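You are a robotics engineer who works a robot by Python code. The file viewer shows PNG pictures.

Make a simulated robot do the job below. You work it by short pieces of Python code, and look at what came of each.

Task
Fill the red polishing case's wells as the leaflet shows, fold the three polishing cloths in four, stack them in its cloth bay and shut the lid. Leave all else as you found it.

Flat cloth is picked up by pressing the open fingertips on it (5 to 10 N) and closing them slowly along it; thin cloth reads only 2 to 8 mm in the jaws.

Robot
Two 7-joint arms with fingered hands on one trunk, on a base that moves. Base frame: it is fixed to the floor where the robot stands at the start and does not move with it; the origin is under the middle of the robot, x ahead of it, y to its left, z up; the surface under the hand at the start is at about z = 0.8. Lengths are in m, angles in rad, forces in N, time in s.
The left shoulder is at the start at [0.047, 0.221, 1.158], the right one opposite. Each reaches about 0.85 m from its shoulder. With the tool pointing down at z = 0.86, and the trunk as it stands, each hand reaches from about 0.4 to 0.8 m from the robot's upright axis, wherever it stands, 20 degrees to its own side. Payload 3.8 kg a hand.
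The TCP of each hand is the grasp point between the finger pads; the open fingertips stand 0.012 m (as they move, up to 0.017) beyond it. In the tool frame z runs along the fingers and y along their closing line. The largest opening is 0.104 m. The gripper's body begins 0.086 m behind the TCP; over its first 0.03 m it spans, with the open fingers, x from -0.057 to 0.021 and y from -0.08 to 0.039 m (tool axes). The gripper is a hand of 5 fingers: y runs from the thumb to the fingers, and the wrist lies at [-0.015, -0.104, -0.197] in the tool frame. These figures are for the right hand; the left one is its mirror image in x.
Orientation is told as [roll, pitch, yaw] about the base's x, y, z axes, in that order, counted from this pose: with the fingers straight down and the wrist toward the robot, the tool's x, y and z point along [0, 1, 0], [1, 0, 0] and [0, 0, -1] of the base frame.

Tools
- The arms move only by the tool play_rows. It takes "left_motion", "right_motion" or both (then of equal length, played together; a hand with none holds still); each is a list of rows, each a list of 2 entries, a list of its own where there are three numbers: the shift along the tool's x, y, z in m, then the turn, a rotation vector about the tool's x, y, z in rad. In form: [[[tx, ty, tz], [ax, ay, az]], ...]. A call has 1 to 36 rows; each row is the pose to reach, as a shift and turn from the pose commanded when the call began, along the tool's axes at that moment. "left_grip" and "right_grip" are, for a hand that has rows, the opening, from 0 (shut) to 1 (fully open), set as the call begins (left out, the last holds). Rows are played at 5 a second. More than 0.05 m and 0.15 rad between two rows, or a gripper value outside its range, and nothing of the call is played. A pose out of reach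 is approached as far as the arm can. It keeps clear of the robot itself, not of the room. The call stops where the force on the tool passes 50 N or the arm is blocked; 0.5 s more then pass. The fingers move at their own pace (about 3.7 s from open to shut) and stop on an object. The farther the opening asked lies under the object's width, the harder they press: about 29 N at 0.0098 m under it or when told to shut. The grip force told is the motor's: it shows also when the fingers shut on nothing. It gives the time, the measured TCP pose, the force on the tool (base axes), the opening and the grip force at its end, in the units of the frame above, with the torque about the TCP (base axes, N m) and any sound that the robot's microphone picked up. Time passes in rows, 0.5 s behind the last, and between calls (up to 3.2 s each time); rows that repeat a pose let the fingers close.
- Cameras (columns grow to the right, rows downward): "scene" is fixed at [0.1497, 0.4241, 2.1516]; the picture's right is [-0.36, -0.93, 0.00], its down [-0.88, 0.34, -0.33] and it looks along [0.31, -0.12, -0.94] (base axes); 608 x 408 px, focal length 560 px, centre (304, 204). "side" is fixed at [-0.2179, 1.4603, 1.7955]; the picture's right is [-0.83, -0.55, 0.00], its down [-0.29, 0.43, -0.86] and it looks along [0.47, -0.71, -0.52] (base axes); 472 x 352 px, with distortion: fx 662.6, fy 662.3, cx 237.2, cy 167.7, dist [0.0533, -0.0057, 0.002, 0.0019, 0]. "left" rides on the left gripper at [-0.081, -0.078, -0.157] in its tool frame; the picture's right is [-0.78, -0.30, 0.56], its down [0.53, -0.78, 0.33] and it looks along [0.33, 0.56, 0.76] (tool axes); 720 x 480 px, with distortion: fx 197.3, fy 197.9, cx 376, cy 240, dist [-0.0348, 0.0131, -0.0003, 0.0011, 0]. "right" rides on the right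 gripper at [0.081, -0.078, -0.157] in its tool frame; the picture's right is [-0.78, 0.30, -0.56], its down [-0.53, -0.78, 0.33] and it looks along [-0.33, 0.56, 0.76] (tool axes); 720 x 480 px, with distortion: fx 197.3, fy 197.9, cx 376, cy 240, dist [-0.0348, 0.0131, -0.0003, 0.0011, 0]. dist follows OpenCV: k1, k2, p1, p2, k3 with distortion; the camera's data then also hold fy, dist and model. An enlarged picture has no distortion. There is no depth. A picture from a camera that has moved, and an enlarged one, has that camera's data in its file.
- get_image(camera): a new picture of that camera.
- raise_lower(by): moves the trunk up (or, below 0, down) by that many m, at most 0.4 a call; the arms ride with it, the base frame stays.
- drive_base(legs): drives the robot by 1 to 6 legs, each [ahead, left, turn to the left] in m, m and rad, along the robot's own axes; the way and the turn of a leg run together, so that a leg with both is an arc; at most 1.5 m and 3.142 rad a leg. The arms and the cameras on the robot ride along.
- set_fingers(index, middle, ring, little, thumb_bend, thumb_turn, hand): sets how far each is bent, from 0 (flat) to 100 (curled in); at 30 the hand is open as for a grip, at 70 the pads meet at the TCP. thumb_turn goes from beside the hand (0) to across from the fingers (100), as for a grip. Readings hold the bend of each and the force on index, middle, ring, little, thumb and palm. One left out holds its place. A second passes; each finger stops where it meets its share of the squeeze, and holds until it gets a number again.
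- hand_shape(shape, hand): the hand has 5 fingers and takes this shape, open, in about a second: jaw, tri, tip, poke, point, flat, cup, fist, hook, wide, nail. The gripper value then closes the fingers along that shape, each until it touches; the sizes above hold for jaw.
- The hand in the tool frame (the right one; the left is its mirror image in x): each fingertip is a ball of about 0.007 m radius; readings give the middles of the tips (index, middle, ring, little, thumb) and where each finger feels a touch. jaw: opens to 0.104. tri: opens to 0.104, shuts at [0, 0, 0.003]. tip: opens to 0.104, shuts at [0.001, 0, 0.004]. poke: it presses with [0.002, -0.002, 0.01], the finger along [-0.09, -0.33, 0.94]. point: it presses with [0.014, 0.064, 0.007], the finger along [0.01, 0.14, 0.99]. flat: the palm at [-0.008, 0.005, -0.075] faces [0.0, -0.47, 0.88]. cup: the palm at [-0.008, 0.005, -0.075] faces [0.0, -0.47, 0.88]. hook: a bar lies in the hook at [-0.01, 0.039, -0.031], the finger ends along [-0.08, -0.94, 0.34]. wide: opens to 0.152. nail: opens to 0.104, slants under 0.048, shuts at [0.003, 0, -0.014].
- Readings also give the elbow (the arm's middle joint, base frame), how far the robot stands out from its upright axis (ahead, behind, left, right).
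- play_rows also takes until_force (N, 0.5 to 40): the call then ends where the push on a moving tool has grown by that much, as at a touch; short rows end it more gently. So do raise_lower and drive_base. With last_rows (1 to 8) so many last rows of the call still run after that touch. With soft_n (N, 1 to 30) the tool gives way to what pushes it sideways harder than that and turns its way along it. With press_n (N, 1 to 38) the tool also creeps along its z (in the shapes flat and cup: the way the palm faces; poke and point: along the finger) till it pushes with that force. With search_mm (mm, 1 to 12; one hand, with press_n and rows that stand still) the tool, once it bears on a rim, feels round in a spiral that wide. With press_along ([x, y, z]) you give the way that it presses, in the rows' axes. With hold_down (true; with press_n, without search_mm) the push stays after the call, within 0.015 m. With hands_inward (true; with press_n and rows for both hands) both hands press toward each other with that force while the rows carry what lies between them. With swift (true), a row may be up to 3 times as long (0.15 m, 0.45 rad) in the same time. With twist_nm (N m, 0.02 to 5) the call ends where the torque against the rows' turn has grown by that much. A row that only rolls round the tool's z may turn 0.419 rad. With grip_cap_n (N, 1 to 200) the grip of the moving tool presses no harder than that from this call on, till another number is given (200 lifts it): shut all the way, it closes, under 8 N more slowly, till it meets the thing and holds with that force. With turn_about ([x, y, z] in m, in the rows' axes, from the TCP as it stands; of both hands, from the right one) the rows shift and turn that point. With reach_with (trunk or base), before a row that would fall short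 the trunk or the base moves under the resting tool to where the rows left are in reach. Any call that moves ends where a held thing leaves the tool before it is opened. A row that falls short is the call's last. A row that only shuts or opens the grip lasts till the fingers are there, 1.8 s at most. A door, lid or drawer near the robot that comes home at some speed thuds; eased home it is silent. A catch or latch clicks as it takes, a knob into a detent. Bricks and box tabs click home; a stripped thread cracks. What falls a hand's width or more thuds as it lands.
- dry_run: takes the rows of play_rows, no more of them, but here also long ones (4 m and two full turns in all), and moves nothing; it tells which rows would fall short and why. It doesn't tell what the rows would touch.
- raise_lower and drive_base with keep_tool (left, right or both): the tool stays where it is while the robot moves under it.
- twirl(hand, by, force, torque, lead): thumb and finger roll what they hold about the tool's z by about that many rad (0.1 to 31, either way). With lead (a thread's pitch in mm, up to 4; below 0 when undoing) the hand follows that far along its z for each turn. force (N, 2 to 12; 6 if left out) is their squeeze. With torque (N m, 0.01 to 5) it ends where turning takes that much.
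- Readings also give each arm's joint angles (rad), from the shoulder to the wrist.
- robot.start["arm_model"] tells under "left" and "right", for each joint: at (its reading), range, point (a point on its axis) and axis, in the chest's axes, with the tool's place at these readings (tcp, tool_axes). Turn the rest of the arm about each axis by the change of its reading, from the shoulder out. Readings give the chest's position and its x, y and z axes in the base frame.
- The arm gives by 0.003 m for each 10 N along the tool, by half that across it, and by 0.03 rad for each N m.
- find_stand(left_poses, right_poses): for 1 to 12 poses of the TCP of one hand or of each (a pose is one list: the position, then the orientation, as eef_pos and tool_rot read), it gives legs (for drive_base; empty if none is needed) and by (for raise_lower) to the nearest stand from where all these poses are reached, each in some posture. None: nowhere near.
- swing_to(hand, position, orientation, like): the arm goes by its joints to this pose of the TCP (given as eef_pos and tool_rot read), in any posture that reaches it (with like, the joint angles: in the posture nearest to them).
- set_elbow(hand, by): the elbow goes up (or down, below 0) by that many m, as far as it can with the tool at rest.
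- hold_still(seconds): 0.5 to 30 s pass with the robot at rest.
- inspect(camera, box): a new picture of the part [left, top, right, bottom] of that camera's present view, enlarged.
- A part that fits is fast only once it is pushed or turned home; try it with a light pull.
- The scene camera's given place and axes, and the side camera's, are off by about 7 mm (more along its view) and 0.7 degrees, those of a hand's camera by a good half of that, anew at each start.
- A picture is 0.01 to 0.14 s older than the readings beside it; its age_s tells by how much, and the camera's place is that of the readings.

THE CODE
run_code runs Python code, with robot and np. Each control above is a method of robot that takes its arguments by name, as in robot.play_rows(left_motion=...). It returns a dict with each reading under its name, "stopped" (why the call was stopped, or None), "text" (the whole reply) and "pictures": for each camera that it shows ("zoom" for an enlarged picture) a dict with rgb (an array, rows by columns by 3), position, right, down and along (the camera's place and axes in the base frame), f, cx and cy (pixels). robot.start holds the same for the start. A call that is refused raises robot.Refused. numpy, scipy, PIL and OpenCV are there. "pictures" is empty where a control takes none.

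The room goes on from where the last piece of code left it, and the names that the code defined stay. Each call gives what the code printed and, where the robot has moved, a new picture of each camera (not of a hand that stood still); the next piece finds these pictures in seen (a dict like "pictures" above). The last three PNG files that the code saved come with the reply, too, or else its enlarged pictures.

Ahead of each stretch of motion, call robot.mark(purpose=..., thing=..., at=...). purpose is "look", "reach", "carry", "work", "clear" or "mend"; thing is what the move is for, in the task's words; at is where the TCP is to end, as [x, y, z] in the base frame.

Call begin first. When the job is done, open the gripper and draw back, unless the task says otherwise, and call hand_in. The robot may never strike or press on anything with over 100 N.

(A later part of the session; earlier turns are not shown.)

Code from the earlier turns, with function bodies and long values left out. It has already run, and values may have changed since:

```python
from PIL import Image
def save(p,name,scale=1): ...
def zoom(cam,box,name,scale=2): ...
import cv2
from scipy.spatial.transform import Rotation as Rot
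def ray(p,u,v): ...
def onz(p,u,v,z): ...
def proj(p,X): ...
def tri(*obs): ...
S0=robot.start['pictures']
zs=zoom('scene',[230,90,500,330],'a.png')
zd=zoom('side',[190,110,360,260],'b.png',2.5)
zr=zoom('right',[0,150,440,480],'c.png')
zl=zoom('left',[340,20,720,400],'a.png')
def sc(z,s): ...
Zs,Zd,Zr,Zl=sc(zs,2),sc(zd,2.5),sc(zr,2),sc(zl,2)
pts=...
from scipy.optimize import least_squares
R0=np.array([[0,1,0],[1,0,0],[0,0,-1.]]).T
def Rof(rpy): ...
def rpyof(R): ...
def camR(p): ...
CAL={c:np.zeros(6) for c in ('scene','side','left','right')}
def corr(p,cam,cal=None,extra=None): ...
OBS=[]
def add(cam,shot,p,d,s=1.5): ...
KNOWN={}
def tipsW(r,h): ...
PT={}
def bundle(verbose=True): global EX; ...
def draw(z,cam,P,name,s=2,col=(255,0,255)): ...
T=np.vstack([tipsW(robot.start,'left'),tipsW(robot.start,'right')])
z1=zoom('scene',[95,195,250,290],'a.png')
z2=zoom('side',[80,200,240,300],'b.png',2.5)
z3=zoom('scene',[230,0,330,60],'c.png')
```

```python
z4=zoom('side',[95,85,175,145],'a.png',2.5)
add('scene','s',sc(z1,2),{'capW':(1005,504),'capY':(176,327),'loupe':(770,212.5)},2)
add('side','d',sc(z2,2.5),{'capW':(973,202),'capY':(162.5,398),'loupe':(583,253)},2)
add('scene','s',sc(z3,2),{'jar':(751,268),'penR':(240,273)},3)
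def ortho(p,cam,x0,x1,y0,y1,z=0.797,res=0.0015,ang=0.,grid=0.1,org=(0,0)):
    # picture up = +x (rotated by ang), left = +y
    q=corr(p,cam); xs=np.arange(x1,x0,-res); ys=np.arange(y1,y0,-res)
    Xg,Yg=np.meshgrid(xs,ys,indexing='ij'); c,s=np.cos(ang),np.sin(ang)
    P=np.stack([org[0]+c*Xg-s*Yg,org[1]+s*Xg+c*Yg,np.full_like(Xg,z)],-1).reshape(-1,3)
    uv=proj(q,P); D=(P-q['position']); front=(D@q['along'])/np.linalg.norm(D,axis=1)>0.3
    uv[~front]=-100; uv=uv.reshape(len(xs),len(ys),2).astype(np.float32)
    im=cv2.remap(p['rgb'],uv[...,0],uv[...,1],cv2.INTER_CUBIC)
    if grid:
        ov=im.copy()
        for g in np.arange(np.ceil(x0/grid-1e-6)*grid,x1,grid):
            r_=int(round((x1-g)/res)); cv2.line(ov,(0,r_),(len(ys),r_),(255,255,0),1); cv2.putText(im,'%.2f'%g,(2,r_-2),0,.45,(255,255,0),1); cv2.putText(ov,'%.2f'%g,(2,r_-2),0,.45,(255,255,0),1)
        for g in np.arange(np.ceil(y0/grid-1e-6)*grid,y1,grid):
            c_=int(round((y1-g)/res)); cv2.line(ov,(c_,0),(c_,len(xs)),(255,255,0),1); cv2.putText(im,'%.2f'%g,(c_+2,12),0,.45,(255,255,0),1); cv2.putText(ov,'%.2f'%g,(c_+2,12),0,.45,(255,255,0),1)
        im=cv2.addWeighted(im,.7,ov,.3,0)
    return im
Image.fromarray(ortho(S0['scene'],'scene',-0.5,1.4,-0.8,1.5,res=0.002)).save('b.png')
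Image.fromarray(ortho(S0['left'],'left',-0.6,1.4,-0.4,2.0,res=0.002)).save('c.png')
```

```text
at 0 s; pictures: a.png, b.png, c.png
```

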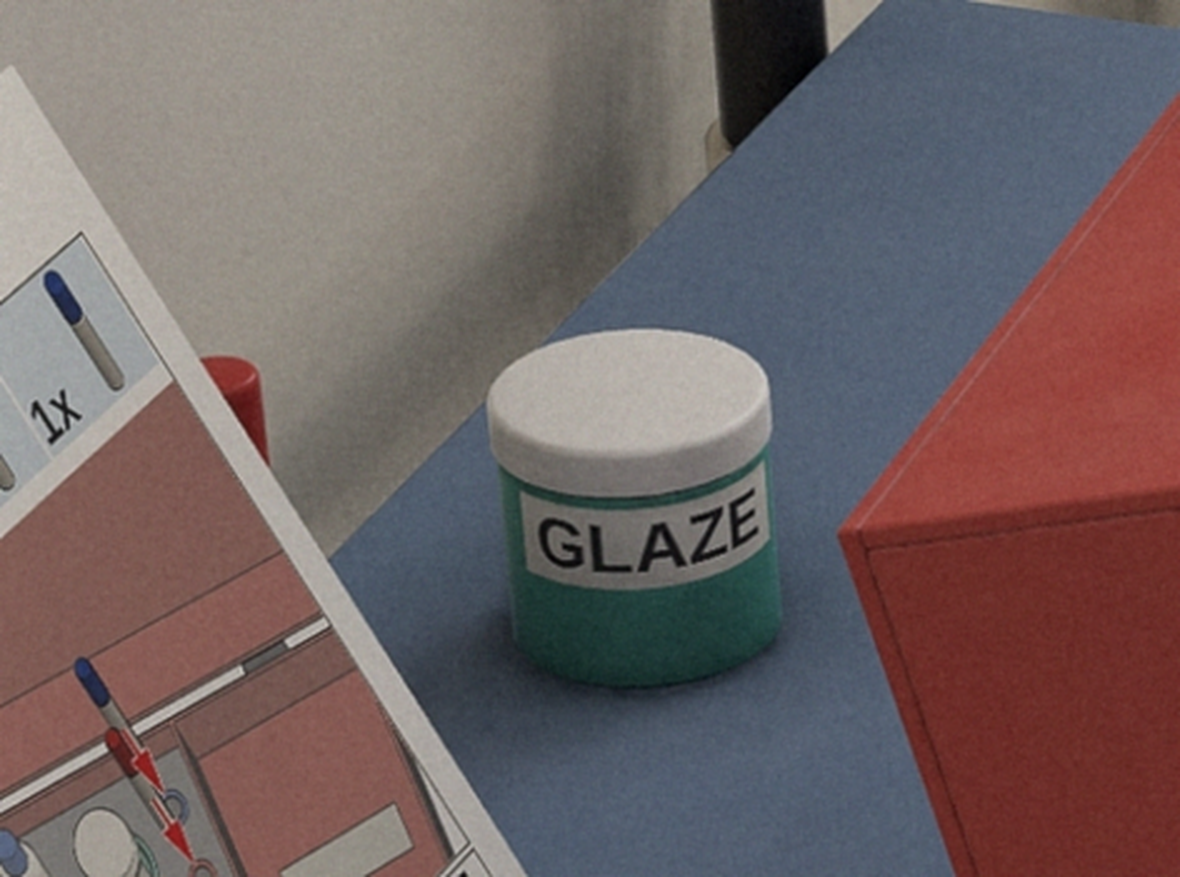

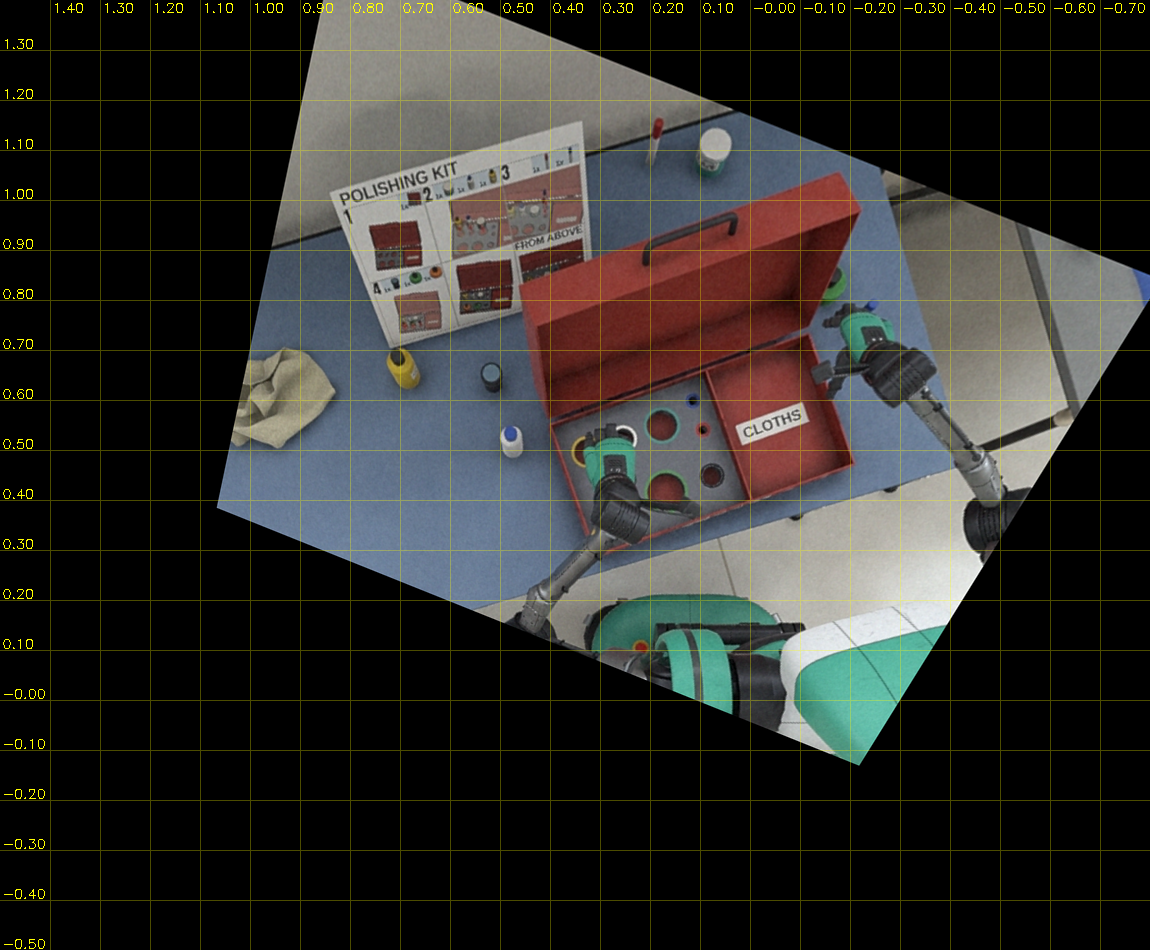

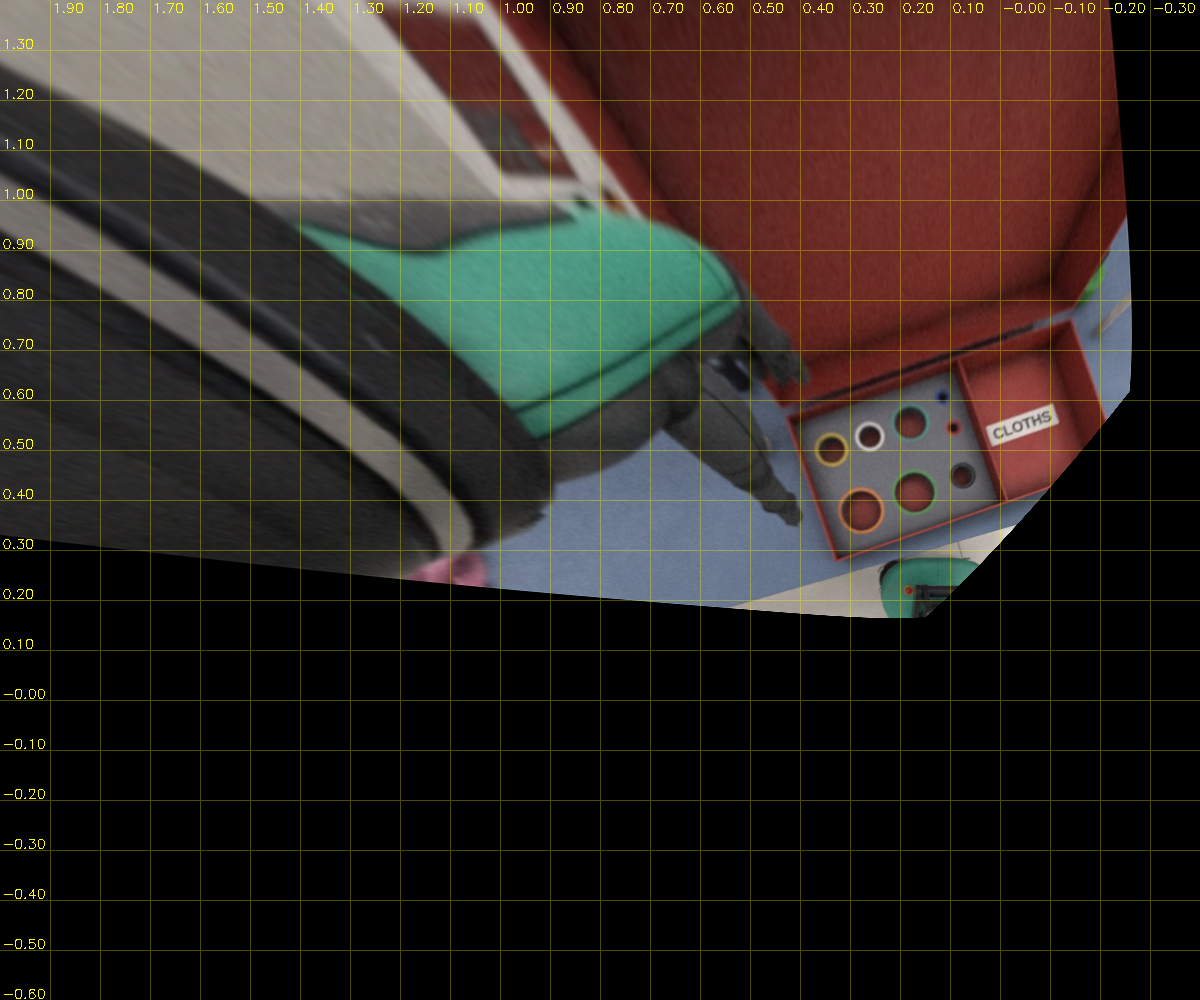

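```python
import time
add('side','d',sc(z4,2.5),{'jar':(629,393),'penR':(224,377)},3)
bundle()
uc=(PT['cLB']-PT['cLF']+PT['cRB']-PT['cRF'])[:2]; vc=(PT['cLB']-PT['cRB']+PT['cLF']-PT['cRF'])[:2]
print(np.degrees(np.arctan2(uc[1],uc[0])),np.degrees(np.arctan2(-vc[0],vc[1])))
TH=np.radians(19.4)
def Rz(a): return Rot.from_euler('z',a).as_matrix()
def toC(P): return np.array(P)@Rz(TH)
def frC(P): return np.array(P)@Rz(TH).T
for n in PT: print(n,PT[n],toC(PT[n]))
sC=corr(S0['scene'],'scene'); dC=corr(S0['side'],'side')
for n,(u,v) in {'front1':(244,408),'front2':(549,157),'back1':(0,194),'back2':(297,0),'right1':(404,0)}.items(): P=onz(sC,u,v,0.797); print(n,P,toC(P))
for pitch in (0,-0.4,-0.8):
  for yaw in (0,0.35,0.8):
    P=list(PT['jar'][:2])+[0.84]
    for h in ('right','left'):
        r=robot.find_stand(**{h+'_poses':[P+[0,pitch,yaw]]}); print(pitch,yaw,h,r['text'])
```

```text
cost 21.587649459122872 76
scene [ 0.0004 -0.0035 -0.0007 -0.0074  0.0086  0.0124]
side [ 0.0031 -0.0004 -0.0017 -0.0078 -0.0025  0.0018]
left [-0.0024 -0.0008  0.0002  0.0068  0.0005 -0.0109]
right [-0.0013  0.0021  0.0032 -0.0016  0.0004  0.0007]
l0 [ 0.0007  0.0007  0.0008 -0.0024 -0.0026  0.0009]
r0 [-0.0007 -0.0002 -0.0011 -0.0001  0.0003 -0.0006]
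19.4123096352773 19.344406401371746
black [0.4426 0.0838 0.8249] [ 0.4453 -0.068   0.8249]
blue [0.589  0.1208 0.8249] [ 0.5956 -0.0817  0.8249]
cLB [0.5358 0.3995 0.8477] [0.6381 0.1989 0.8477]
cLF [0.285  0.3125 0.8482] [0.3727 0.2001 0.8482]
cRB [ 0.7108 -0.097   0.8482] [ 0.6382 -0.3276  0.8482]
cRF [ 0.4597 -0.1868  0.8444] [ 0.3715 -0.3289  0.8444]
capW [0.5039 0.4738 0.9096] [0.6327 0.2795 0.9096]
divB [0.6389 0.0997 0.847 ] [ 0.6358 -0.1182  0.847 ]
divF [0.3922 0.0137 0.8449] [ 0.3744 -0.1173  0.8449]
green [0.4106 0.1724 0.8238] [0.4445 0.0262 0.8238]
lab1 [0.5464 0.0309 0.8019] [ 0.5256 -0.1524  0.8019]
lab2 [ 0.5924 -0.1011  0.8026] [ 0.5252 -0.2921  0.8026]
lab3 [ 0.5541 -0.1136  0.8043] [ 0.4849 -0.2912  0.8043]
lab4 [0.5089 0.0175 0.8011] [ 0.4858 -0.1525  0.8011]
lidLB [0.5456 0.4023 0.859 ] [0.6482 0.1982 0.859 ]
lidLT [0.6087 0.4242 1.1133] [0.715  0.1979 1.1133]
lidRB [ 0.7207 -0.0951  0.8552] [ 0.6482 -0.329   0.8552]
orange [0.3757 0.2722 0.8243] [0.4447 0.1319 0.8243]
red [0.5322 0.101  0.8245] [ 0.5355 -0.0815  0.8245]
teal [0.5399 0.1821 0.8256] [ 0.5697 -0.0075  0.8256]
white [0.5145 0.257  0.8249] [0.5706 0.0715 0.8249]
yellow [0.4892 0.328  0.8249] [0.5703 0.1469 0.8249]
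capY [0.6453 0.682  0.9088] [0.8351 0.4289 0.9088]
jar [1.0692 0.0822 0.8553] [ 1.0357 -0.2776  0.8553]
loupe [0.6307 0.5122 0.8619] [0.7651 0.2736 0.8619]
penR [1.0711 0.1993 0.9084] [ 1.0764 -0.1678  0.9084]
front1 [0.1795 0.5529 0.797 ] [0.3529 0.4619 0.797 ]
front2 [ 0.4626 -0.407   0.797 ] [ 0.3012 -0.5376  0.797 ]
back1 [0.9005 0.9563 0.797 ] [1.167  0.6029 0.797 ]
back2 [1.1758 0.0242 0.797 ] [ 1.1171 -0.3677  0.797 ]
right1 [ 1.0591 -0.2666  0.797 ] [ 0.9104 -0.6032  0.797 ]
0 0 right legs: [[0.225, -0.15, 0.0], [0.0, 0.0, 1.571]]
by: -0.1
0 0 left legs: [[0.225, -0.15, 0.0], [0.0, 0.0, -0.524]]
by: -0.1
0 0.35 right legs: [[0.225, -0.15, 0.0], [0.0, 0.0, 1.571]]
by: -0.1
0 0.35 left legs: [[0.225, -0.15, 0.0], [0.0, 0.0, -1.047]]
by: -0.1
0 0.8 right legs: [[0.225, -0.15, 0.0], [0.0, 0.0, 1.047]]
by: -0.1
0 0.8 left legs: [[0.225, -0.15, 0.0], [0.0, 0.0, -1.047]]
by: -0.1
-0.4 0 right legs: [[0.15, 0.075, 0.0], [0.0, 0.0, 1.047]]
by: -0.1
-0.4 0 left legs: [[0.225, -0.15, 0.0], [0.0, 0.0, -0.524]]
by: -0.1
-0.4 0.35 right legs: [[0.225, -0.15, 0.0], [0.0, 0.0, 1.047]]
by: -0.1
-0.4 0.35 left legs: [[0.225, -0.15, 0.0], [0.0, 0.0, -0.524]]
by: -0.1
-0.4 0.8 right legs: [[0.225, -0.15, 0.0], [0.0, 0.0, 1.047]]
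by: -0.1
-0.4 0.8 left legs: [[0.225, -0.15, 0.0], [0.0, 0.0, -1.047]]
by: -0.1
-0.8 0 right legs: [[0.15, 0.075, 0.0], [0.0, 0.0, 1.047]]
by: -0.1
-0.8 0 left legs: [[0.225, -0.15, 0.0], [0.0, 0.0, -0.524]]
by: -0.1
-0.8 0.35 right legs: [[0.15, 0.0, 0.0], [0.0, 0.0, 1.047]]
by: -0.1
-0.8 0.35 left legs: [[0.225, -0.15, 0.0], [0.0, 0.0, -0.524]]
by: -0.1
-0.8 0.8 right legs: [[0.225, -0.15, 0.0], [0.0, 0.0, 1.047]]
by: -0.1
-0.8 0.8 left legs: [[0.15, -0.075, 0.0], [0.0, 0.0, -1.047]]
by: -0.2
at 0 s; pictures: scene, side
```

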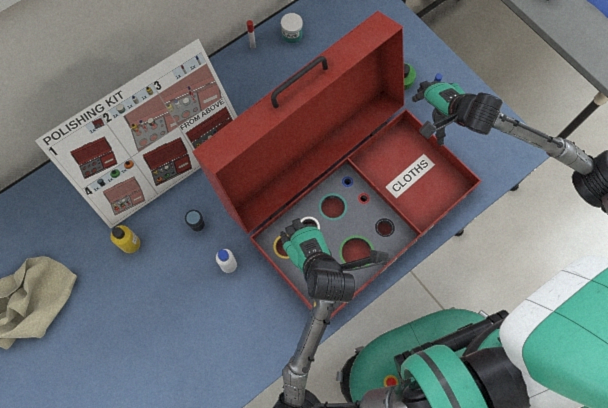

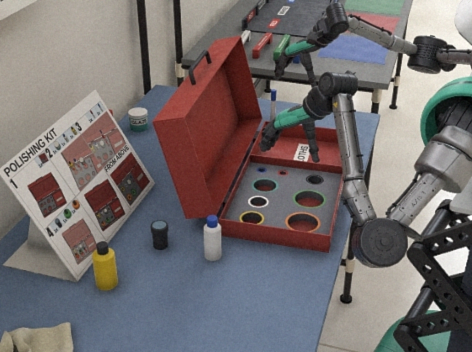

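```python
za=zoom('side',[300,60,472,352],'a.png',3)
zb=zoom('scene',[320,160,608,408],'b.png',2)
zc=zoom('left',[480,240,720,480],'c.png',1.5)
for n,(u,v) in {'foot1':(458,233),'foot2':(513,187)}.items(): P=onz(sC,u,v,0.0); print(n,P,toC(P))
P=onz(dC,346,299,0.0); print(P,toC(P))
lC=corr(S0['left'],'left')
print(tri((sC,391,382),(lC,603,404)))
```

```text
foot1 [ 0.4922 -0.3886  0.    ] [ 0.3352 -0.53    0.    ]
foot2 [ 0.583  -0.6887  0.    ] [ 0.3211 -0.8433  0.    ]
[ 0.5002 -0.3858  0.    ] [ 0.3437 -0.5301  0.    ]
(array([0.0879, 0.1447, 0.2947]), array([0.001, 0.001]))
at 0 s; pictures: a.png, b.png, c.png
```

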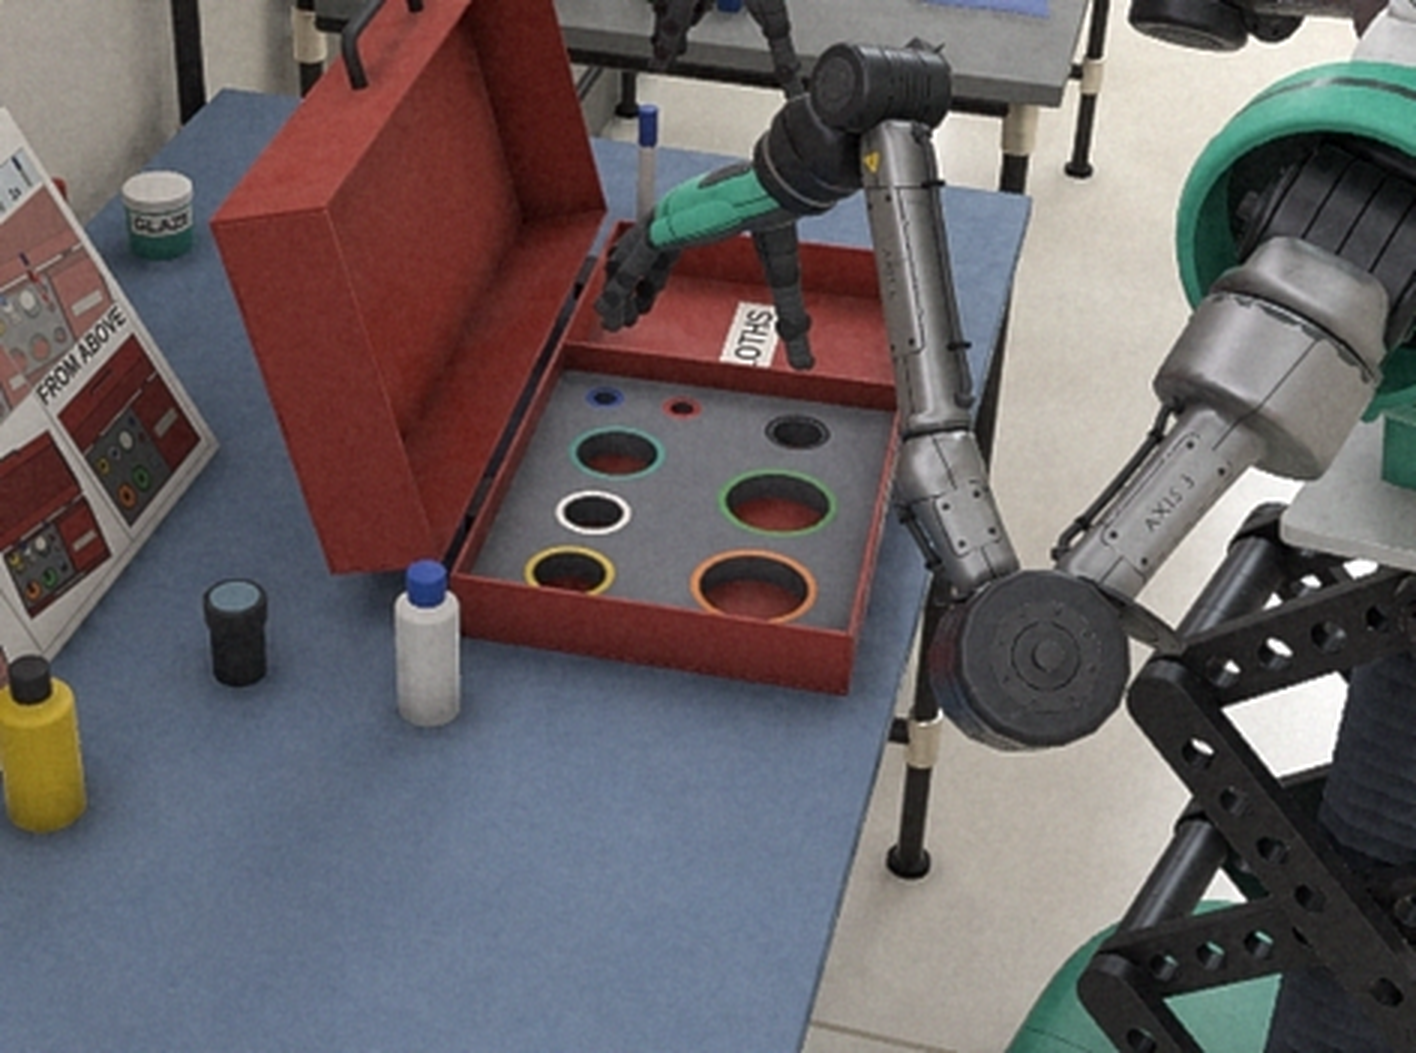

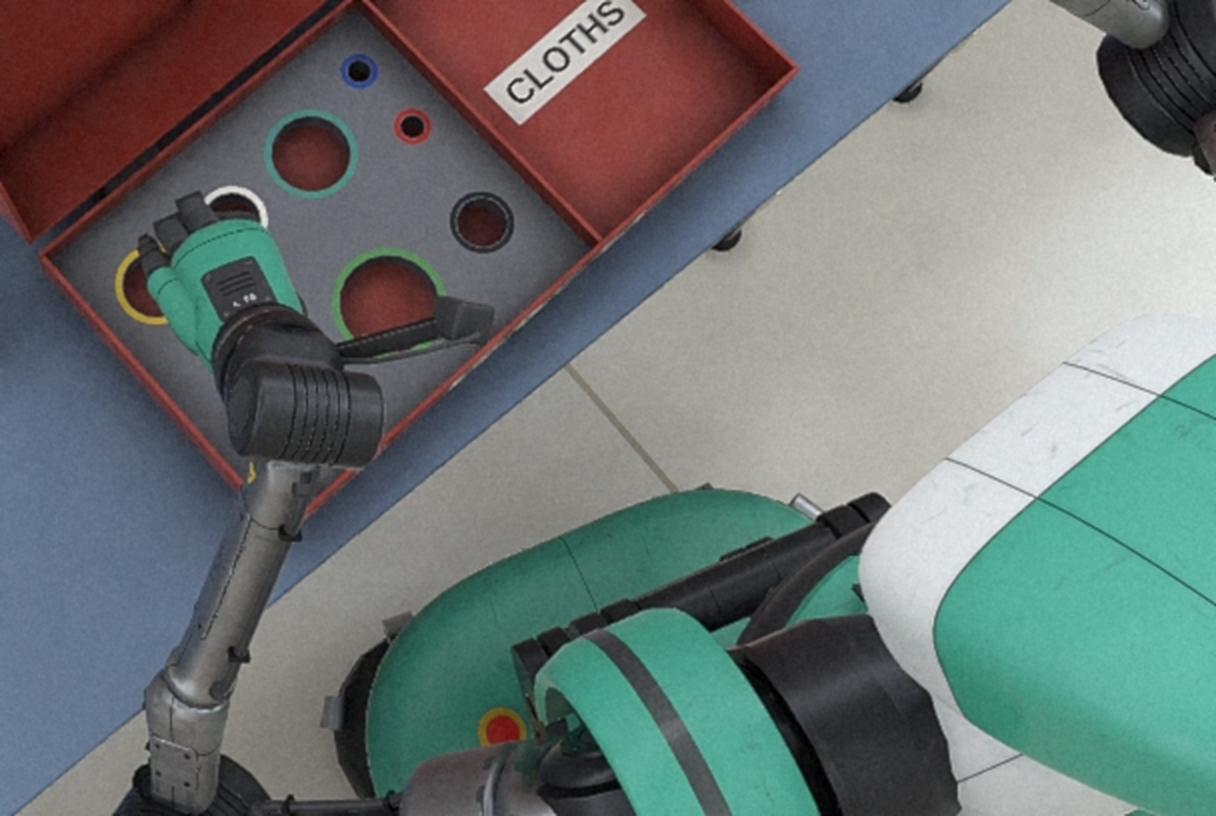

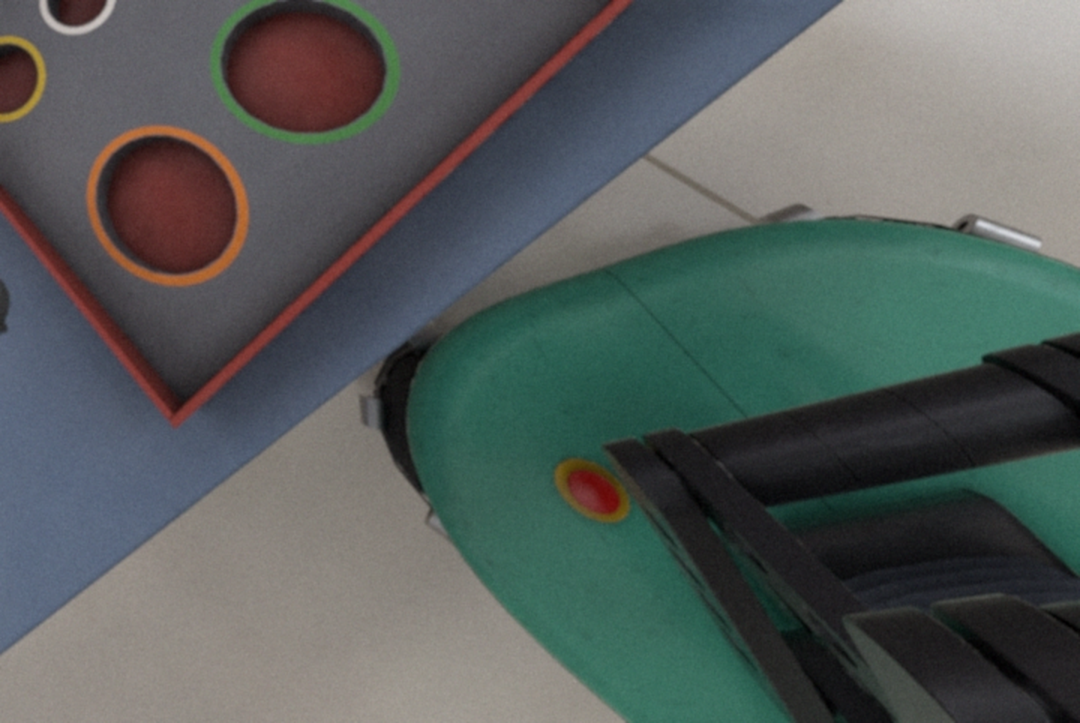

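```python
AM=robot.start['arm_model']
LAST=dict(robot.start)
def fk(h,q,Cp=None,CR=None):
    m=AM[h]; R=np.eye(3); t=np.zeros(3); pts=[]
    for i in range(7):
        p=np.array(m['point'][i]); a=np.array(m['axis'][i]); a=a/np.linalg.norm(a)
        pts.append(R@p+t)
        Ri=Rot.from_rotvec(a*(q[i]-m['at'][i])).as_matrix()
        t=t+R@(p-Ri@p); R=R@Ri
    P=R@np.array(m['tcp'])+t; RT=R@np.array(m['tool_axes']).T; pts=np.array(pts)
    if Cp is not None: P=Cp+CR@P; RT=CR@RT; pts=Cp+pts@CR.T
    return P,RT,pts
def chest(r): return np.array(r['chest position']),np.array(r['chest axes']).T
for h in AM:
    P,RT,pts=fk(h,LAST[h+'_joint angles'],*chest(LAST)); print(P,rpyof(RT),pts[[1,3,5,6]], RT.T@(pts[5]-P), RT.T@(pts[6]-P))
def pose(h,r=None):
    r=r or LAST; return np.array(r[h+'_eef_pos']),Rof(r[h+'_tool_rot'])
def relrow(P0,Ra,P,R): return [(Ra.T@(np.array(P)-P0)).tolist(),Rot.from_matrix(Ra.T@R).as_rotvec().tolist()]
P0,Ra=pose('right')
for x in (0.8,0.9,1.0):
    r=robot.dry_run(right_motion=[relrow(P0,Ra,[x,-0.22,1.1],Rof([0,-1.05,0]))]); print(x,r['text'])
print(tri((corr(sc(za,3),'side'),1160,695),(corr(sc(zc,1.5),'left'),865,625)))
print(tri((corr(sc(za,3),'side'),1110,985),(corr(sc(zc,1.5),'left'),622,452),(corr(sc(zb,2),'scene'),522,660)))
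for uv in [(410,420),(610,270),(830,220),(365,410),(1000,232)]: print(onz(corr(sc(zc,1.5),'left'),*uv,0.24))
for uv in [(367,720),(565,540),(705,490),(325,712)]: print(onz(corr(sc(zb,2),'scene'),*uv,0.24))
```

```text
[0.3956 0.2958 1.032 ] [ 0.0074  0.0073 -0.    ] [[0.0469 0.221  1.1583]
 [0.1176 0.4504 0.9893]
 [0.2926 0.3093 1.23  ]
 [0.3254 0.3097 1.1859]] [ 0.015  -0.1045 -0.1972] [ 0.015  -0.0714 -0.1533]
[ 0.5928 -0.0638  1.0257] [ 0.0025 -0.0031  0.0021] [[ 0.0469 -0.2212  1.1583]
 [ 0.3123 -0.3183  1.079 ]
 [ 0.4878 -0.0795  1.2227]
 [ 0.5211 -0.0794  1.1789]] [-0.015  -0.1045 -0.1973] [-0.0151 -0.0713 -0.1534]
0.8 every row is in reach
right fingertips at the last pose, as now bent (base frame): [[0.831, -0.214, 1.149], [0.832, -0.231, 1.15], [0.829, -0.248, 1.152], [0.811, -0.263, 1.159], [0.772, -0.22, 1.048]]
0.9 right hand would fall short: row 1 (row 1: the arm is stretched; short by 0.015 m and 0.052 rad; the last pose is in reach with the trunk moved by -0.05 m; with reach_with the robot looks for a place from which the rows are in reach)
right fingertips at the last pose, as now bent (base frame): [[0.931, -0.214, 1.149], [0.932, -0.231, 1.15], [0.929, -0.248, 1.152], [0.911, -0.263, 1.159], [0.872, -0.22, 1.048]]
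1.0 right hand would fall short: row 1 (row 1: the arm is stretched; short by 0.131 m and 0.297 rad; no clear posture reaches the last pose from here; it does with the base 0.2 m ahead and 0.0 to the left; with reach_with the robot looks for a place from which the rows are in reach)
right fingertips at the last pose, as now bent (base frame): [[1.031, -0.214, 1.149], [1.032, -0.231, 1.15], [1.029, -0.248, 1.152], [1.011, -0.263, 1.159], [0.972, -0.22, 1.048]]
(array([0.1408, 0.1234, 0.7305]), array([0.0103, 0.0103]))
(array([0.1398, 0.1231, 0.4522]), array([0.0091, 0.0067, 0.0031]))
[0.1585 0.2458 0.24  ]
[0.2292 0.001  0.24  ]
[ 0.215  -0.1604  0.24  ]
[0.1769 0.2809 0.24  ]
[ 0.1744 -0.2343  0.24  ]
[0.1456 0.2558 0.24  ]
[ 0.2307 -0.0023  0.24  ]
[ 0.2225 -0.1584  0.24  ]
[0.1682 0.2914 0.24  ]
at 0 s; pictures: scene, side
```

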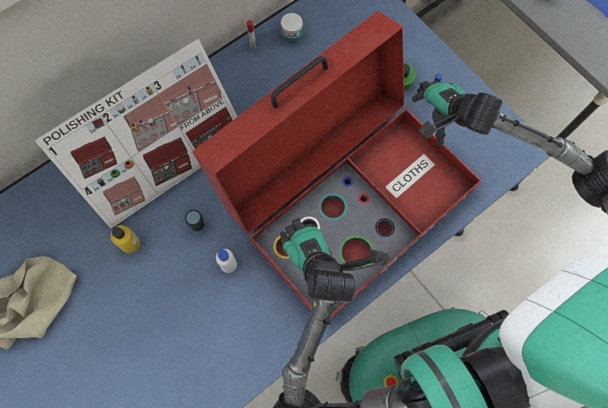

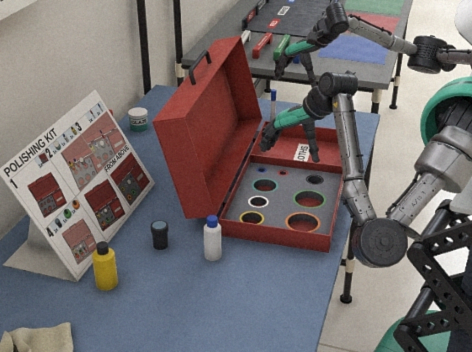

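```python
import re
def probe(P,R):
    t=robot.dry_run(right_motion=[relrow(P0,Ra,P,R)])['text'].split('\n')[0]
    if 'every row is in reach' in t: return 0.0
    m=re.search(r'trunk moved by (-?[\d.]+)',t)
    if m: return float(m.group(1))
    if 'posture' in t and 'no clear' not in t: return 0.0
    return None
t0=time.time()
for el in (-0.9,-0.6,-0.3,0,0.3,0.6,0.9,1.2):
    # straight arm at elevation el from a centre near the shoulder
    d=np.array([np.cos(el),0,np.sin(el)]); R=Rof([0,-(np.pi/2+el-0.487),0]); C=np.array([0.047,-0.236,1.158])
    out=[]
    for L in np.arange(0.82,1.12,0.015):
        out.append((round(L,3),probe(C+L*d,R)))
        if out[-1][1] is None: break
    print(el,out,time.time()-t0)
```

```text
-0.9 [(np.float64(0.82), 0.0), (np.float64(0.835), 0.0), (np.float64(0.85), -0.05), (np.float64(0.865), -0.1), (np.float64(0.88), -0.1), (np.float64(0.895), -0.1), (np.float64(0.91), -0.1), (np.float64(0.925), -0.15), (np.float64(0.94), -0.15), (np.float64(0.955), -0.15), (np.float64(0.97), -0.15), (np.float64(0.985), -0.2), (np.float64(1.0), -0.2), (np.float64(1.015), -0.2), (np.float64(1.03), -0.2), (np.float64(1.045), -0.2), (np.float64(1.06), -0.2), (np.float64(1.075), -0.2), (np.float64(1.09), -0.15), (np.float64(1.105), -0.15), (np.float64(1.12), -0.15)] 4.8654749393463135
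-0.6 [(np.float64(0.82), 0.0), (np.float64(0.835), 0.0), (np.float64(0.85), -0.1), (np.float64(0.865), -0.1), (np.float64(0.88), -0.1), (np.float64(0.895), -0.15), (np.float64(0.91), -0.15), (np.float64(0.925), -0.15), (np.float64(0.94), -0.15), (np.float64(0.955), -0.2), (np.float64(0.97), -0.2), (np.float64(0.985), -0.2), (np.float64(1.0), -0.2), (np.float64(1.015), -0.2), (np.float64(1.03), -0.2), (np.float64(1.045), -0.15), (np.float64(1.06), -0.15), (np.float64(1.075), -0.15), (np.float64(1.09), -0.15), (np.float64(1.105), -0.15), (np.float64(1.12), -0.15)] 9.211378335952759
-0.3 [(np.float64(0.82), 0.0), (np.float64(0.835), 0.0), (np.float64(0.85), -0.1), (np.float64(0.865), -0.15), (np.float64(0.88), -0.15), (np.float64(0.895), -0.2), (np.float64(0.91), -0.2), (np.float64(0.925), -0.15), (np.float64(0.94), -0.15), (np.float64(0.955), -0.2), (np.float64(0.97), -0.15), (np.float64(0.985), -0.15), (np.float64(1.0), -0.15), (np.float64(1.015), -0.15), (np.float64(1.03), -0.15), (np.float64(1.045), -0.15), (np.float64(1.06), -0.15), (np.float64(1.075), -0.15), (np.float64(1.09), -0.15), (np.float64(1.105), -0.15), (np.float64(1.12), -0.15)] 13.55274248123169
0 [(np.float64(0.82), 0.0), (np.float64(0.835), 0.0), (np.float64(0.85), -0.05), (np.float64(0.865), -0.1), (np.float64(0.88), -0.15), (np.float64(0.895), None)] 14.451654434204102
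0.3 [(np.float64(0.82), 0.0), (np.float64(0.835), 0.0), (np.float64(0.85), None)] 14.803039312362671
0.6 [(np.float64(0.82), 0.0), (np.float64(0.835), 0.0), (np.float64(0.85), 0.05), (np.float64(0.865), 0.1), (np.float64(0.88), 0.15), (np.float64(0.895), 0.2), (np.float64(0.91), 0.15), (np.float64(0.925), 0.15), (np.float64(0.94), None)] 17.07862114906311
0.9 [(np.float64(0.82), 0.0), (np.float64(0.835), 0.0), (np.float64(0.85), 0.1), (np.float64(0.865), 0.15), (np.float64(0.88), 0.15), (np.float64(0.895), 0.2), (np.float64(0.91), 0.2), (np.float64(0.925), 0.15), (np.float64(0.94), 0.2), (np.float64(0.955), 0.2), (np.float64(0.97), 0.15), (np.float64(0.985), 0.15), (np.float64(1.0), 0.15), (np.float64(1.015), 0.15), (np.float64(1.03), 0.15), (np.float64(1.045), 0.15), (np.float64(1.06), 0.15), (np.float64(1.075), 0.15), (np.float64(1.09), 0.15), (np.float64(1.105), 0.15), (np.float64(1.12), 0.15)] 24.433011293411255
1.2 [(np.float64(0.82), 0.0), (np.float64(0.835), 0.0), (np.float64(0.85), 0.1), (np.float64(0.865), 0.1), (np.float64(0.88), 0.1), (np.float64(0.895), 0.15), (np.float64(0.91), 0.15), (np.float64(0.925), 0.15), (np.float64(0.94), 0.2), (np.float64(0.955), 0.2), (np.float64(0.97), 0.2), (np.float64(0.985), 0.2), (np.float64(1.0), 0.2), (np.float64(1.015), 0.2), (np.float64(1.03), None)] 29.31434440612793
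at 0 s; pictures: scene, side
```

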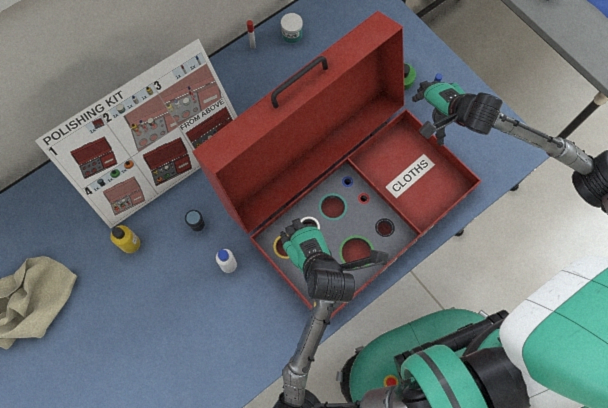

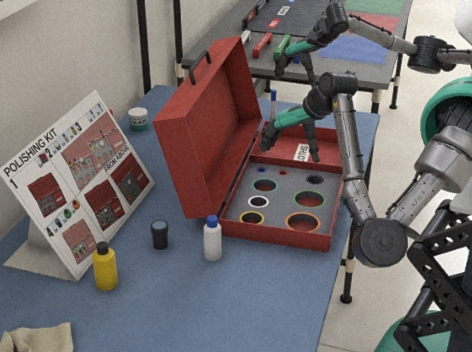

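```python
for u in (0.9,1.0,1.05,1.1,1.15,1.2,1.3,1.5):
    P=list(frC([u,-0.1,0.9]))
    r=robot.find_stand(right_poses=[P+[0,0,TH]]); 
    L=r.get('legs'); print(u,r['text'].replace('\n',' '), (np.array(L[0][:2])@Rz(np.radians(16.45))[:2,:2]) if L else None)
```

```text
0.9 legs: [[0.15, 0.15, 0.0], [0.0, 0.0, 0.524]] by: -0.1 [0.1863 0.1014]
1.0 legs: [[0.15, 0.075, 0.0], [0.0, 0.0, 1.047]] by: -0.1 [0.1651 0.0295]
1.05 legs: [[0.15, 0.075, 0.0], [0.0, 0.0, 1.047]] by: -0.1 [0.1651 0.0295]
1.1 legs: None by: None None
1.15 legs: None by: None None
1.2 legs: None by: None None
1.3 legs: None by: None None
1.5 legs: None by: None None
at 0 s; pictures: scene, side
```

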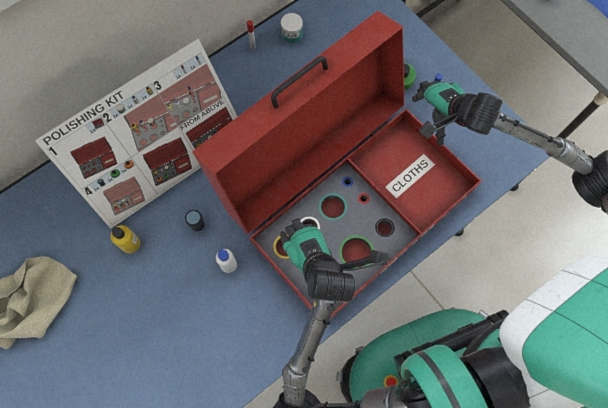

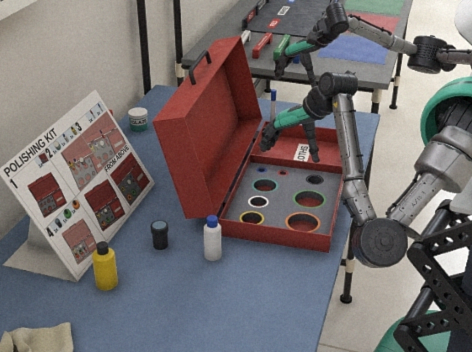

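```python
TT=np.radians(16.45)
def toT(P): return np.array(P)@Rz(TT)
def frT(P): return np.array(P)@Rz(TT).T
t0=time.time(); best={}
for v in (-0.3,-0.1,0.1,0.3):
  for u,z,pit in ((1.02,0.9,0),(1.06,0.9,0),(1.09,0.9,0),(1.0,1.1,0),(1.04,1.1,0),(0.95,1.2,0)):
    for h in ('right','left'):
        if time.time()-t0>100: break
        P=list(frT([u,v,z]))
        r=robot.find_stand(**{h+'_poses':[P+[0,pit,TT]]}); L=r.get('legs')
        if L:
            b=toT([L[0][0]+0.0044,L[0][1],0]); hd=sum(l[2] for l in L)
            print(h,v,u,z,b[:2],round(np.degrees(hd-TT)),r['by'])
print(time.time()-t0)
```

```text
right -0.3 1.02 0.9 [ 0.1775 -0.2088] 44 -0.1
left -0.3 1.02 0.9 [ 0.1775 -0.2088] -76 -0.1
right -0.3 1.06 0.9 [ 0.1775 -0.2088] 44 -0.1
left -0.3 1.06 0.9 [ 0.1775 -0.2088] -76 -0.1
left -0.3 1.09 0.9 [ 0.1775 -0.2088] -76 -0.1
right -0.3 1.0 1.1 [ 0.1775 -0.2088] 44 -0.1
left -0.3 1.0 1.1 [ 0.1775 -0.2088] -76 -0.1
left -0.3 1.04 1.1 [ 0.1775 -0.2088] -76 -0.1
right -0.3 0.95 1.2 [ 0.1056 -0.1876] 74 0.2
left -0.3 0.95 1.2 [ 0.1056 -0.1876] -76 0.2
right -0.1 1.02 0.9 [0.1693 0.0282] 44 -0.1
left -0.1 1.02 0.9 [ 0.1775 -0.2088] -46 -0.1
right -0.1 1.06 0.9 [0.1693 0.0282] 44 -0.1
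left -0.1 1.06 0.9 [ 0.1775 -0.2088] -46 -0.1
right -0.1 1.09 0.9 [ 0.1775 -0.2088] 74 -0.1
right -0.1 1.0 1.1 [ 0.1481 -0.0437] 74 0.0
left -0.1 1.0 1.1 [ 0.1481 -0.0437] -76 0.0
right -0.1 1.04 1.1 [ 0.1481 -0.0437] 74 0.0
left -0.1 1.04 1.1 [ 0.1481 -0.0437] -76 0.0
right -0.1 0.95 1.2 [ 0.1481 -0.0437] 74 0.0
left -0.1 0.95 1.2 [ 0.1481 -0.0437] -76 0.0
right 0.1 1.02 0.9 [0.1693 0.0282] 74 -0.1
left 0.1 1.02 0.9 [0.1693 0.0282] -46 -0.1
right 0.1 1.06 0.9 [0.1693 0.0282] 74 -0.1
left 0.1 1.06 0.9 [0.1693 0.0282] -46 -0.1
right 0.1 1.09 0.9 [0.1693 0.0282] 74 -0.1
right 0.1 1.0 1.1 [0.1693 0.0282] 74 -0.1
left 0.1 1.0 1.1 [0.1693 0.0282] -46 -0.1
right 0.1 0.95 1.2 [0.0974 0.0494] 74 0.2
left 0.1 0.95 1.2 [0.0974 0.0494] -76 0.2
right 0.3 1.02 0.9 [0.2036 0.4091] 44 -0.1
left 0.3 1.02 0.9 [0.1823 0.3372] -46 -0.1
right 0.3 1.06 0.9 [0.2036 0.4091] 44 -0.1
left 0.3 1.06 0.9 [0.1823 0.3372] -46 -0.1
right 0.3 1.09 0.9 [0.2036 0.4091] 44 -0.1
right 0.3 1.0 1.1 [0.2036 0.4091] 44 -0.1
left 0.3 1.0 1.1 [0.1399 0.1933] -76 0.0
right 0.3 1.04 1.1 [0.2036 0.4091] 44 -0.1
right 0.3 0.95 1.2 [0.1104 0.3584] 74 0.2
left 0.3 0.95 1.2 [0.1399 0.1933] -76 0.0
13.207311630249023
at 0 s; pictures: scene, side
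```

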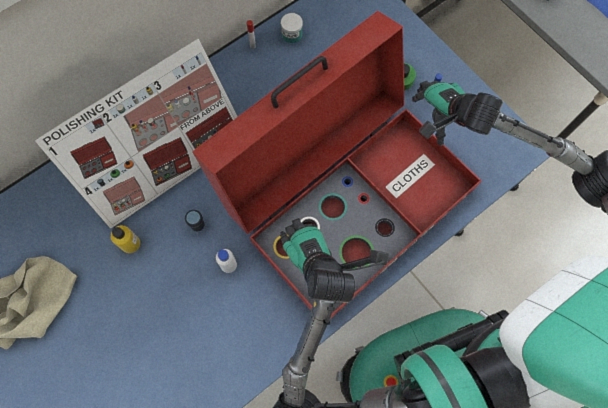

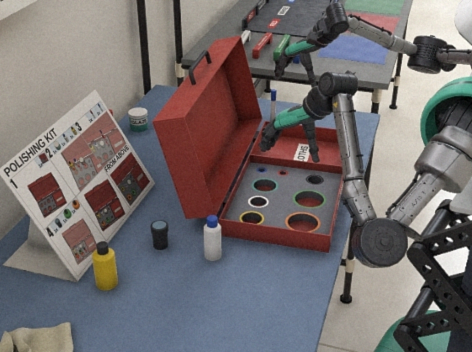

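```python
t0=time.time(); S=set()
for v in (-0.45,-0.3,-0.15,0,0.15,0.3,0.45,0.6):
  for z in (1.1,1.2,1.3):
    for h in ('right','left'):
      for u in (0.96,1.0,1.03,1.06,1.09):
        if time.time()-t0>110: break
        P=list(frT([u,v,z]))
        r=robot.find_stand(**{h+'_poses':[P+[0,0,TT]]}); L=r.get('legs')
        if L:
            b=toT([L[0][0]+0.0044,L[0][1],0]); hd=sum(l[2] for l in L)
            S.add((r['by'],round(float(b[0]),3),round(float(b[1]),3),round(np.degrees(hd-TT))))
        else: break
for s in sorted(S): print(s)
print(time.time()-t0)
```

```text
(-0.1, 0.169, 0.028, -46)
(-0.1, 0.178, -0.209, -76)
(-0.1, 0.178, -0.209, 44)
(-0.1, 0.178, -0.209, 74)
(-0.1, 0.204, 0.409, -46)
(-0.1, 0.204, 0.409, 44)
(-0.1, 0.225, 0.481, -31)
(0.0, 0.14, 0.193, -76)
(0.0, 0.14, 0.193, 74)
(0.0, 0.148, -0.044, -76)
(0.0, 0.148, -0.044, 74)
(0.0, 0.153, 0.502, -76)
(0.0, 0.153, 0.502, 74)
(0.2, 0.084, -0.26, -106)
(0.2, 0.097, 0.049, -76)
(0.2, 0.097, 0.049, 74)
(0.2, 0.102, 0.595, -76)
(0.2, 0.102, 0.595, 74)
(0.2, 0.106, -0.188, -76)
(0.2, 0.106, -0.188, 74)
(0.2, 0.11, 0.358, -76)
(0.2, 0.11, 0.358, 74)
33.58979821205139
at 0 s; pictures: scene, side
```

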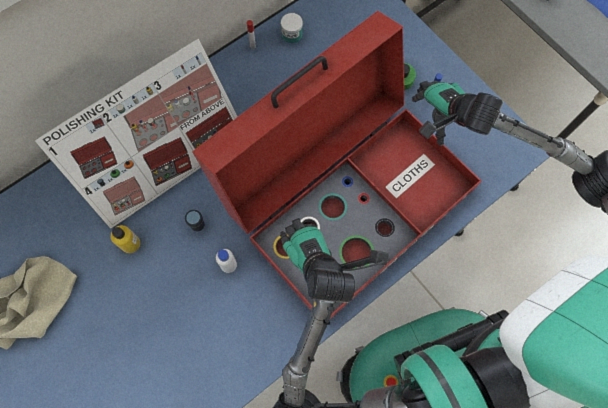

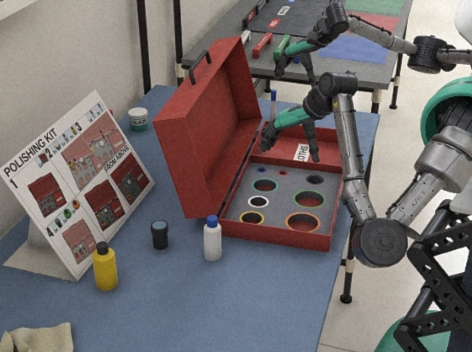

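```python
from scipy.interpolate import CubicSpline, PchipInterpolator
from scipy.spatial.transform import Slerp, RotationSpline
LOG=[]
def upd(r,show=True,hands=('left','right')):
    global LAST
    for k,v in r.items():
        if k!='pictures': LAST[k]=v
    LOG.append({k:v for k,v in r.items() if k!='pictures'})
    if show:
        s='t=%.1f stopped=%s'%(r.get('t',-1),r.get('stopped'))
        for h in hands:
            if h+'_eef_pos' in r:
                s+='\n %s C%s rot%s F%s w=%.4f ff=%.1f elbC%s q%s'%(h,toC(r[h+'_eef_pos']),np.round(np.degrees(np.array(r[h+'_tool_rot'])-[0,0,TH]),1),r[h+'_wrist_force'],r[h+'_gripper_width'],r[h+'_finger_force'],np.round(toC(r[h+'_elbow']),3),np.round(r[h+'_joint angles'],2))
        known=set(robot.start.keys())
        for k in r:
            if k not in known: s+='\n  * %s: %s'%(k,r[k])
        print(s)
    return r
def RC(yaw=0,roll=0,pitch=0):
    # orientation in the case frame, degrees: yaw about z, then roll about tool y, pitch about tool x
    return Rz(TH+np.radians(yaw))@R0@Rot.from_euler('y',np.radians(roll)).as_matrix()@Rot.from_euler('x',np.radians(pitch)).as_matrix()
def dense(P0,Ra,wps):
    Ps=np.array([P0]+[w[0] for w in wps]); Rs=[Ra]+[w[1] for w in wps]
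    d=[max(np.linalg.norm(Ps[i+1]-Ps[i]),np.linalg.norm(Rot.from_matrix(Rs[i].T@Rs[i+1]).as_rotvec())/3,1e-4) for i in range(len(wps))]
    s=np.r_[0,np.cumsum(d)]; ss=np.linspace(0,s[-1],400)
    P=PchipInterpolator(s,toC(Ps))(ss)@Rz(TH).T if len(wps)>1 else Ps[0]+np.outer(ss/s[-1],Ps[1]-Ps[0])
    R=Slerp(s,Rot.from_matrix(Rs))(ss)
    dl=np.maximum(np.linalg.norm(np.diff(P,axis=0),axis=1),np.linalg.norm((R[:-1].inv()*R[1:]).as_rotvec(),axis=1)/3)+1e-9
    return P,R,np.r_[0,np.cumsum(dl)]
def prof(n,a=2.5,b=3.0):
    t=(np.arange(n)+.5); v=np.minimum(1,np.minimum(t/a,(n-t)/b)); v=np.maximum(v,0.12); return np.cumsum(v)/v.sum(),v.max()/v.sum()
def plan(paths,step=0.04,n=None,ease=(2.5,3.0),hold=0):
    D={h:dense(*pose(h),w) for h,w in paths.items()}; L=max(d[2][-1] for d in D.values())
    if n is None:
        n=1
        while prof(n,*ease)[1]*L>step and n<200: n+=1
    fr=prof(n,*ease)[0]; out={}; ab={}
    for h,(P,R,c) in D.items():
        idx=np.interp(fr*c[-1],c,np.arange(len(c))); P0,Ra=pose(h)
        Pi=np.stack([np.interp(idx,np.arange(len(c)),P[:,k]) for k in range(3)],1); Ri=Slerp(np.arange(len(c)),R)(np.clip(idx,0,len(c)-1)).as_matrix()
        out[h+'_motion']=[relrow(P0,Ra,p,r) for p,r in zip(Pi,Ri)]; out[h+'_motion']+=[out[h+'_motion'][-1]]*hold; ab[h]=(Pi,Ri)
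    return out,ab
def dry(paths,**k):
    rows,_=plan(paths,**k); t=robot.dry_run(**rows)['text']; return '\n'.join(l for l in t.split('\n') if 'fingertips' not in l)+' (%d rows)'%len(list(rows.values())[0])
def go(paths,step=0.04,n=None,ease=(2.5,3.0),hold=0,check=True,show=True,**kw):
    rows,_=plan(paths,step,n,ease,hold)
    if check:
        t=robot.dry_run(**rows)['text']
        if 'every row is in reach' not in t: print('NOT RUN:',t); raise RuntimeError('out of reach')
    return upd(robot.play_rows(**rows,**kw),show,tuple(paths))
def W(c,R): return (frC(c),R)
def wid(z,cam,X,px):
    q=corr(z,cam); return px*((X-q['position'])@q['along'])/q['f']
print('wells',[wid(Zd,'side',PT[k],w) for k,w in (('yellow',120),('white',96),('teal',131),('blue',38),('red',38),('black',83),('green',167),('orange',175))])
Z2=sc(z2,2.5); print('white',wid(Z2,'side',PT['capW'],129),wid(Z2,'side',PT['capW'],80),'yellow',wid(Z2,'side',PT['capY'],164),'loupe',wid(Z2,'side',PT['loupe'],131),wid(Z2,'side',PT['loupe'],112),'jar',wid(sc(z4,2.5),'side',PT['jar'],284),wid(sc(z4,2.5),'side',PT['jar'],270),'pen',wid(sc(z3,2),'scene',PT['penR'],79),wid(sc(z3,2),'scene',PT['penR'],72))
ps=[list(PT[k][:2])+[z,0,0,TH] for k,z in (('capY',0.875),('capY',0.99),('capW',0.875),('yellow',0.88),('white',0.88),('white',1.0))]
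print(robot.find_stand(left_poses=ps)['text'])
```

```text
wells [np.float64(0.050979434558533356), np.float64(0.042325594057978574), np.float64(0.05994175834680674), np.float64(0.018043828762308846), np.float64(0.017920797782285048), np.float64(0.038495797682281584), np.float64(0.07412612184823535), np.float64(0.07373209332593554)]
white 0.039671048447709086 0.024602200587726563 yellow 0.04773958913032875 loupe 0.041825247116506224 0.035758989901135095 jar 0.0609584220145726 0.057953429380051415 pen 0.01716717766137358 0.015646035336948073
legs: [[0.075, 0.225, 0.0]]
by: 0.0
at 0 s; pictures: scene, side
```

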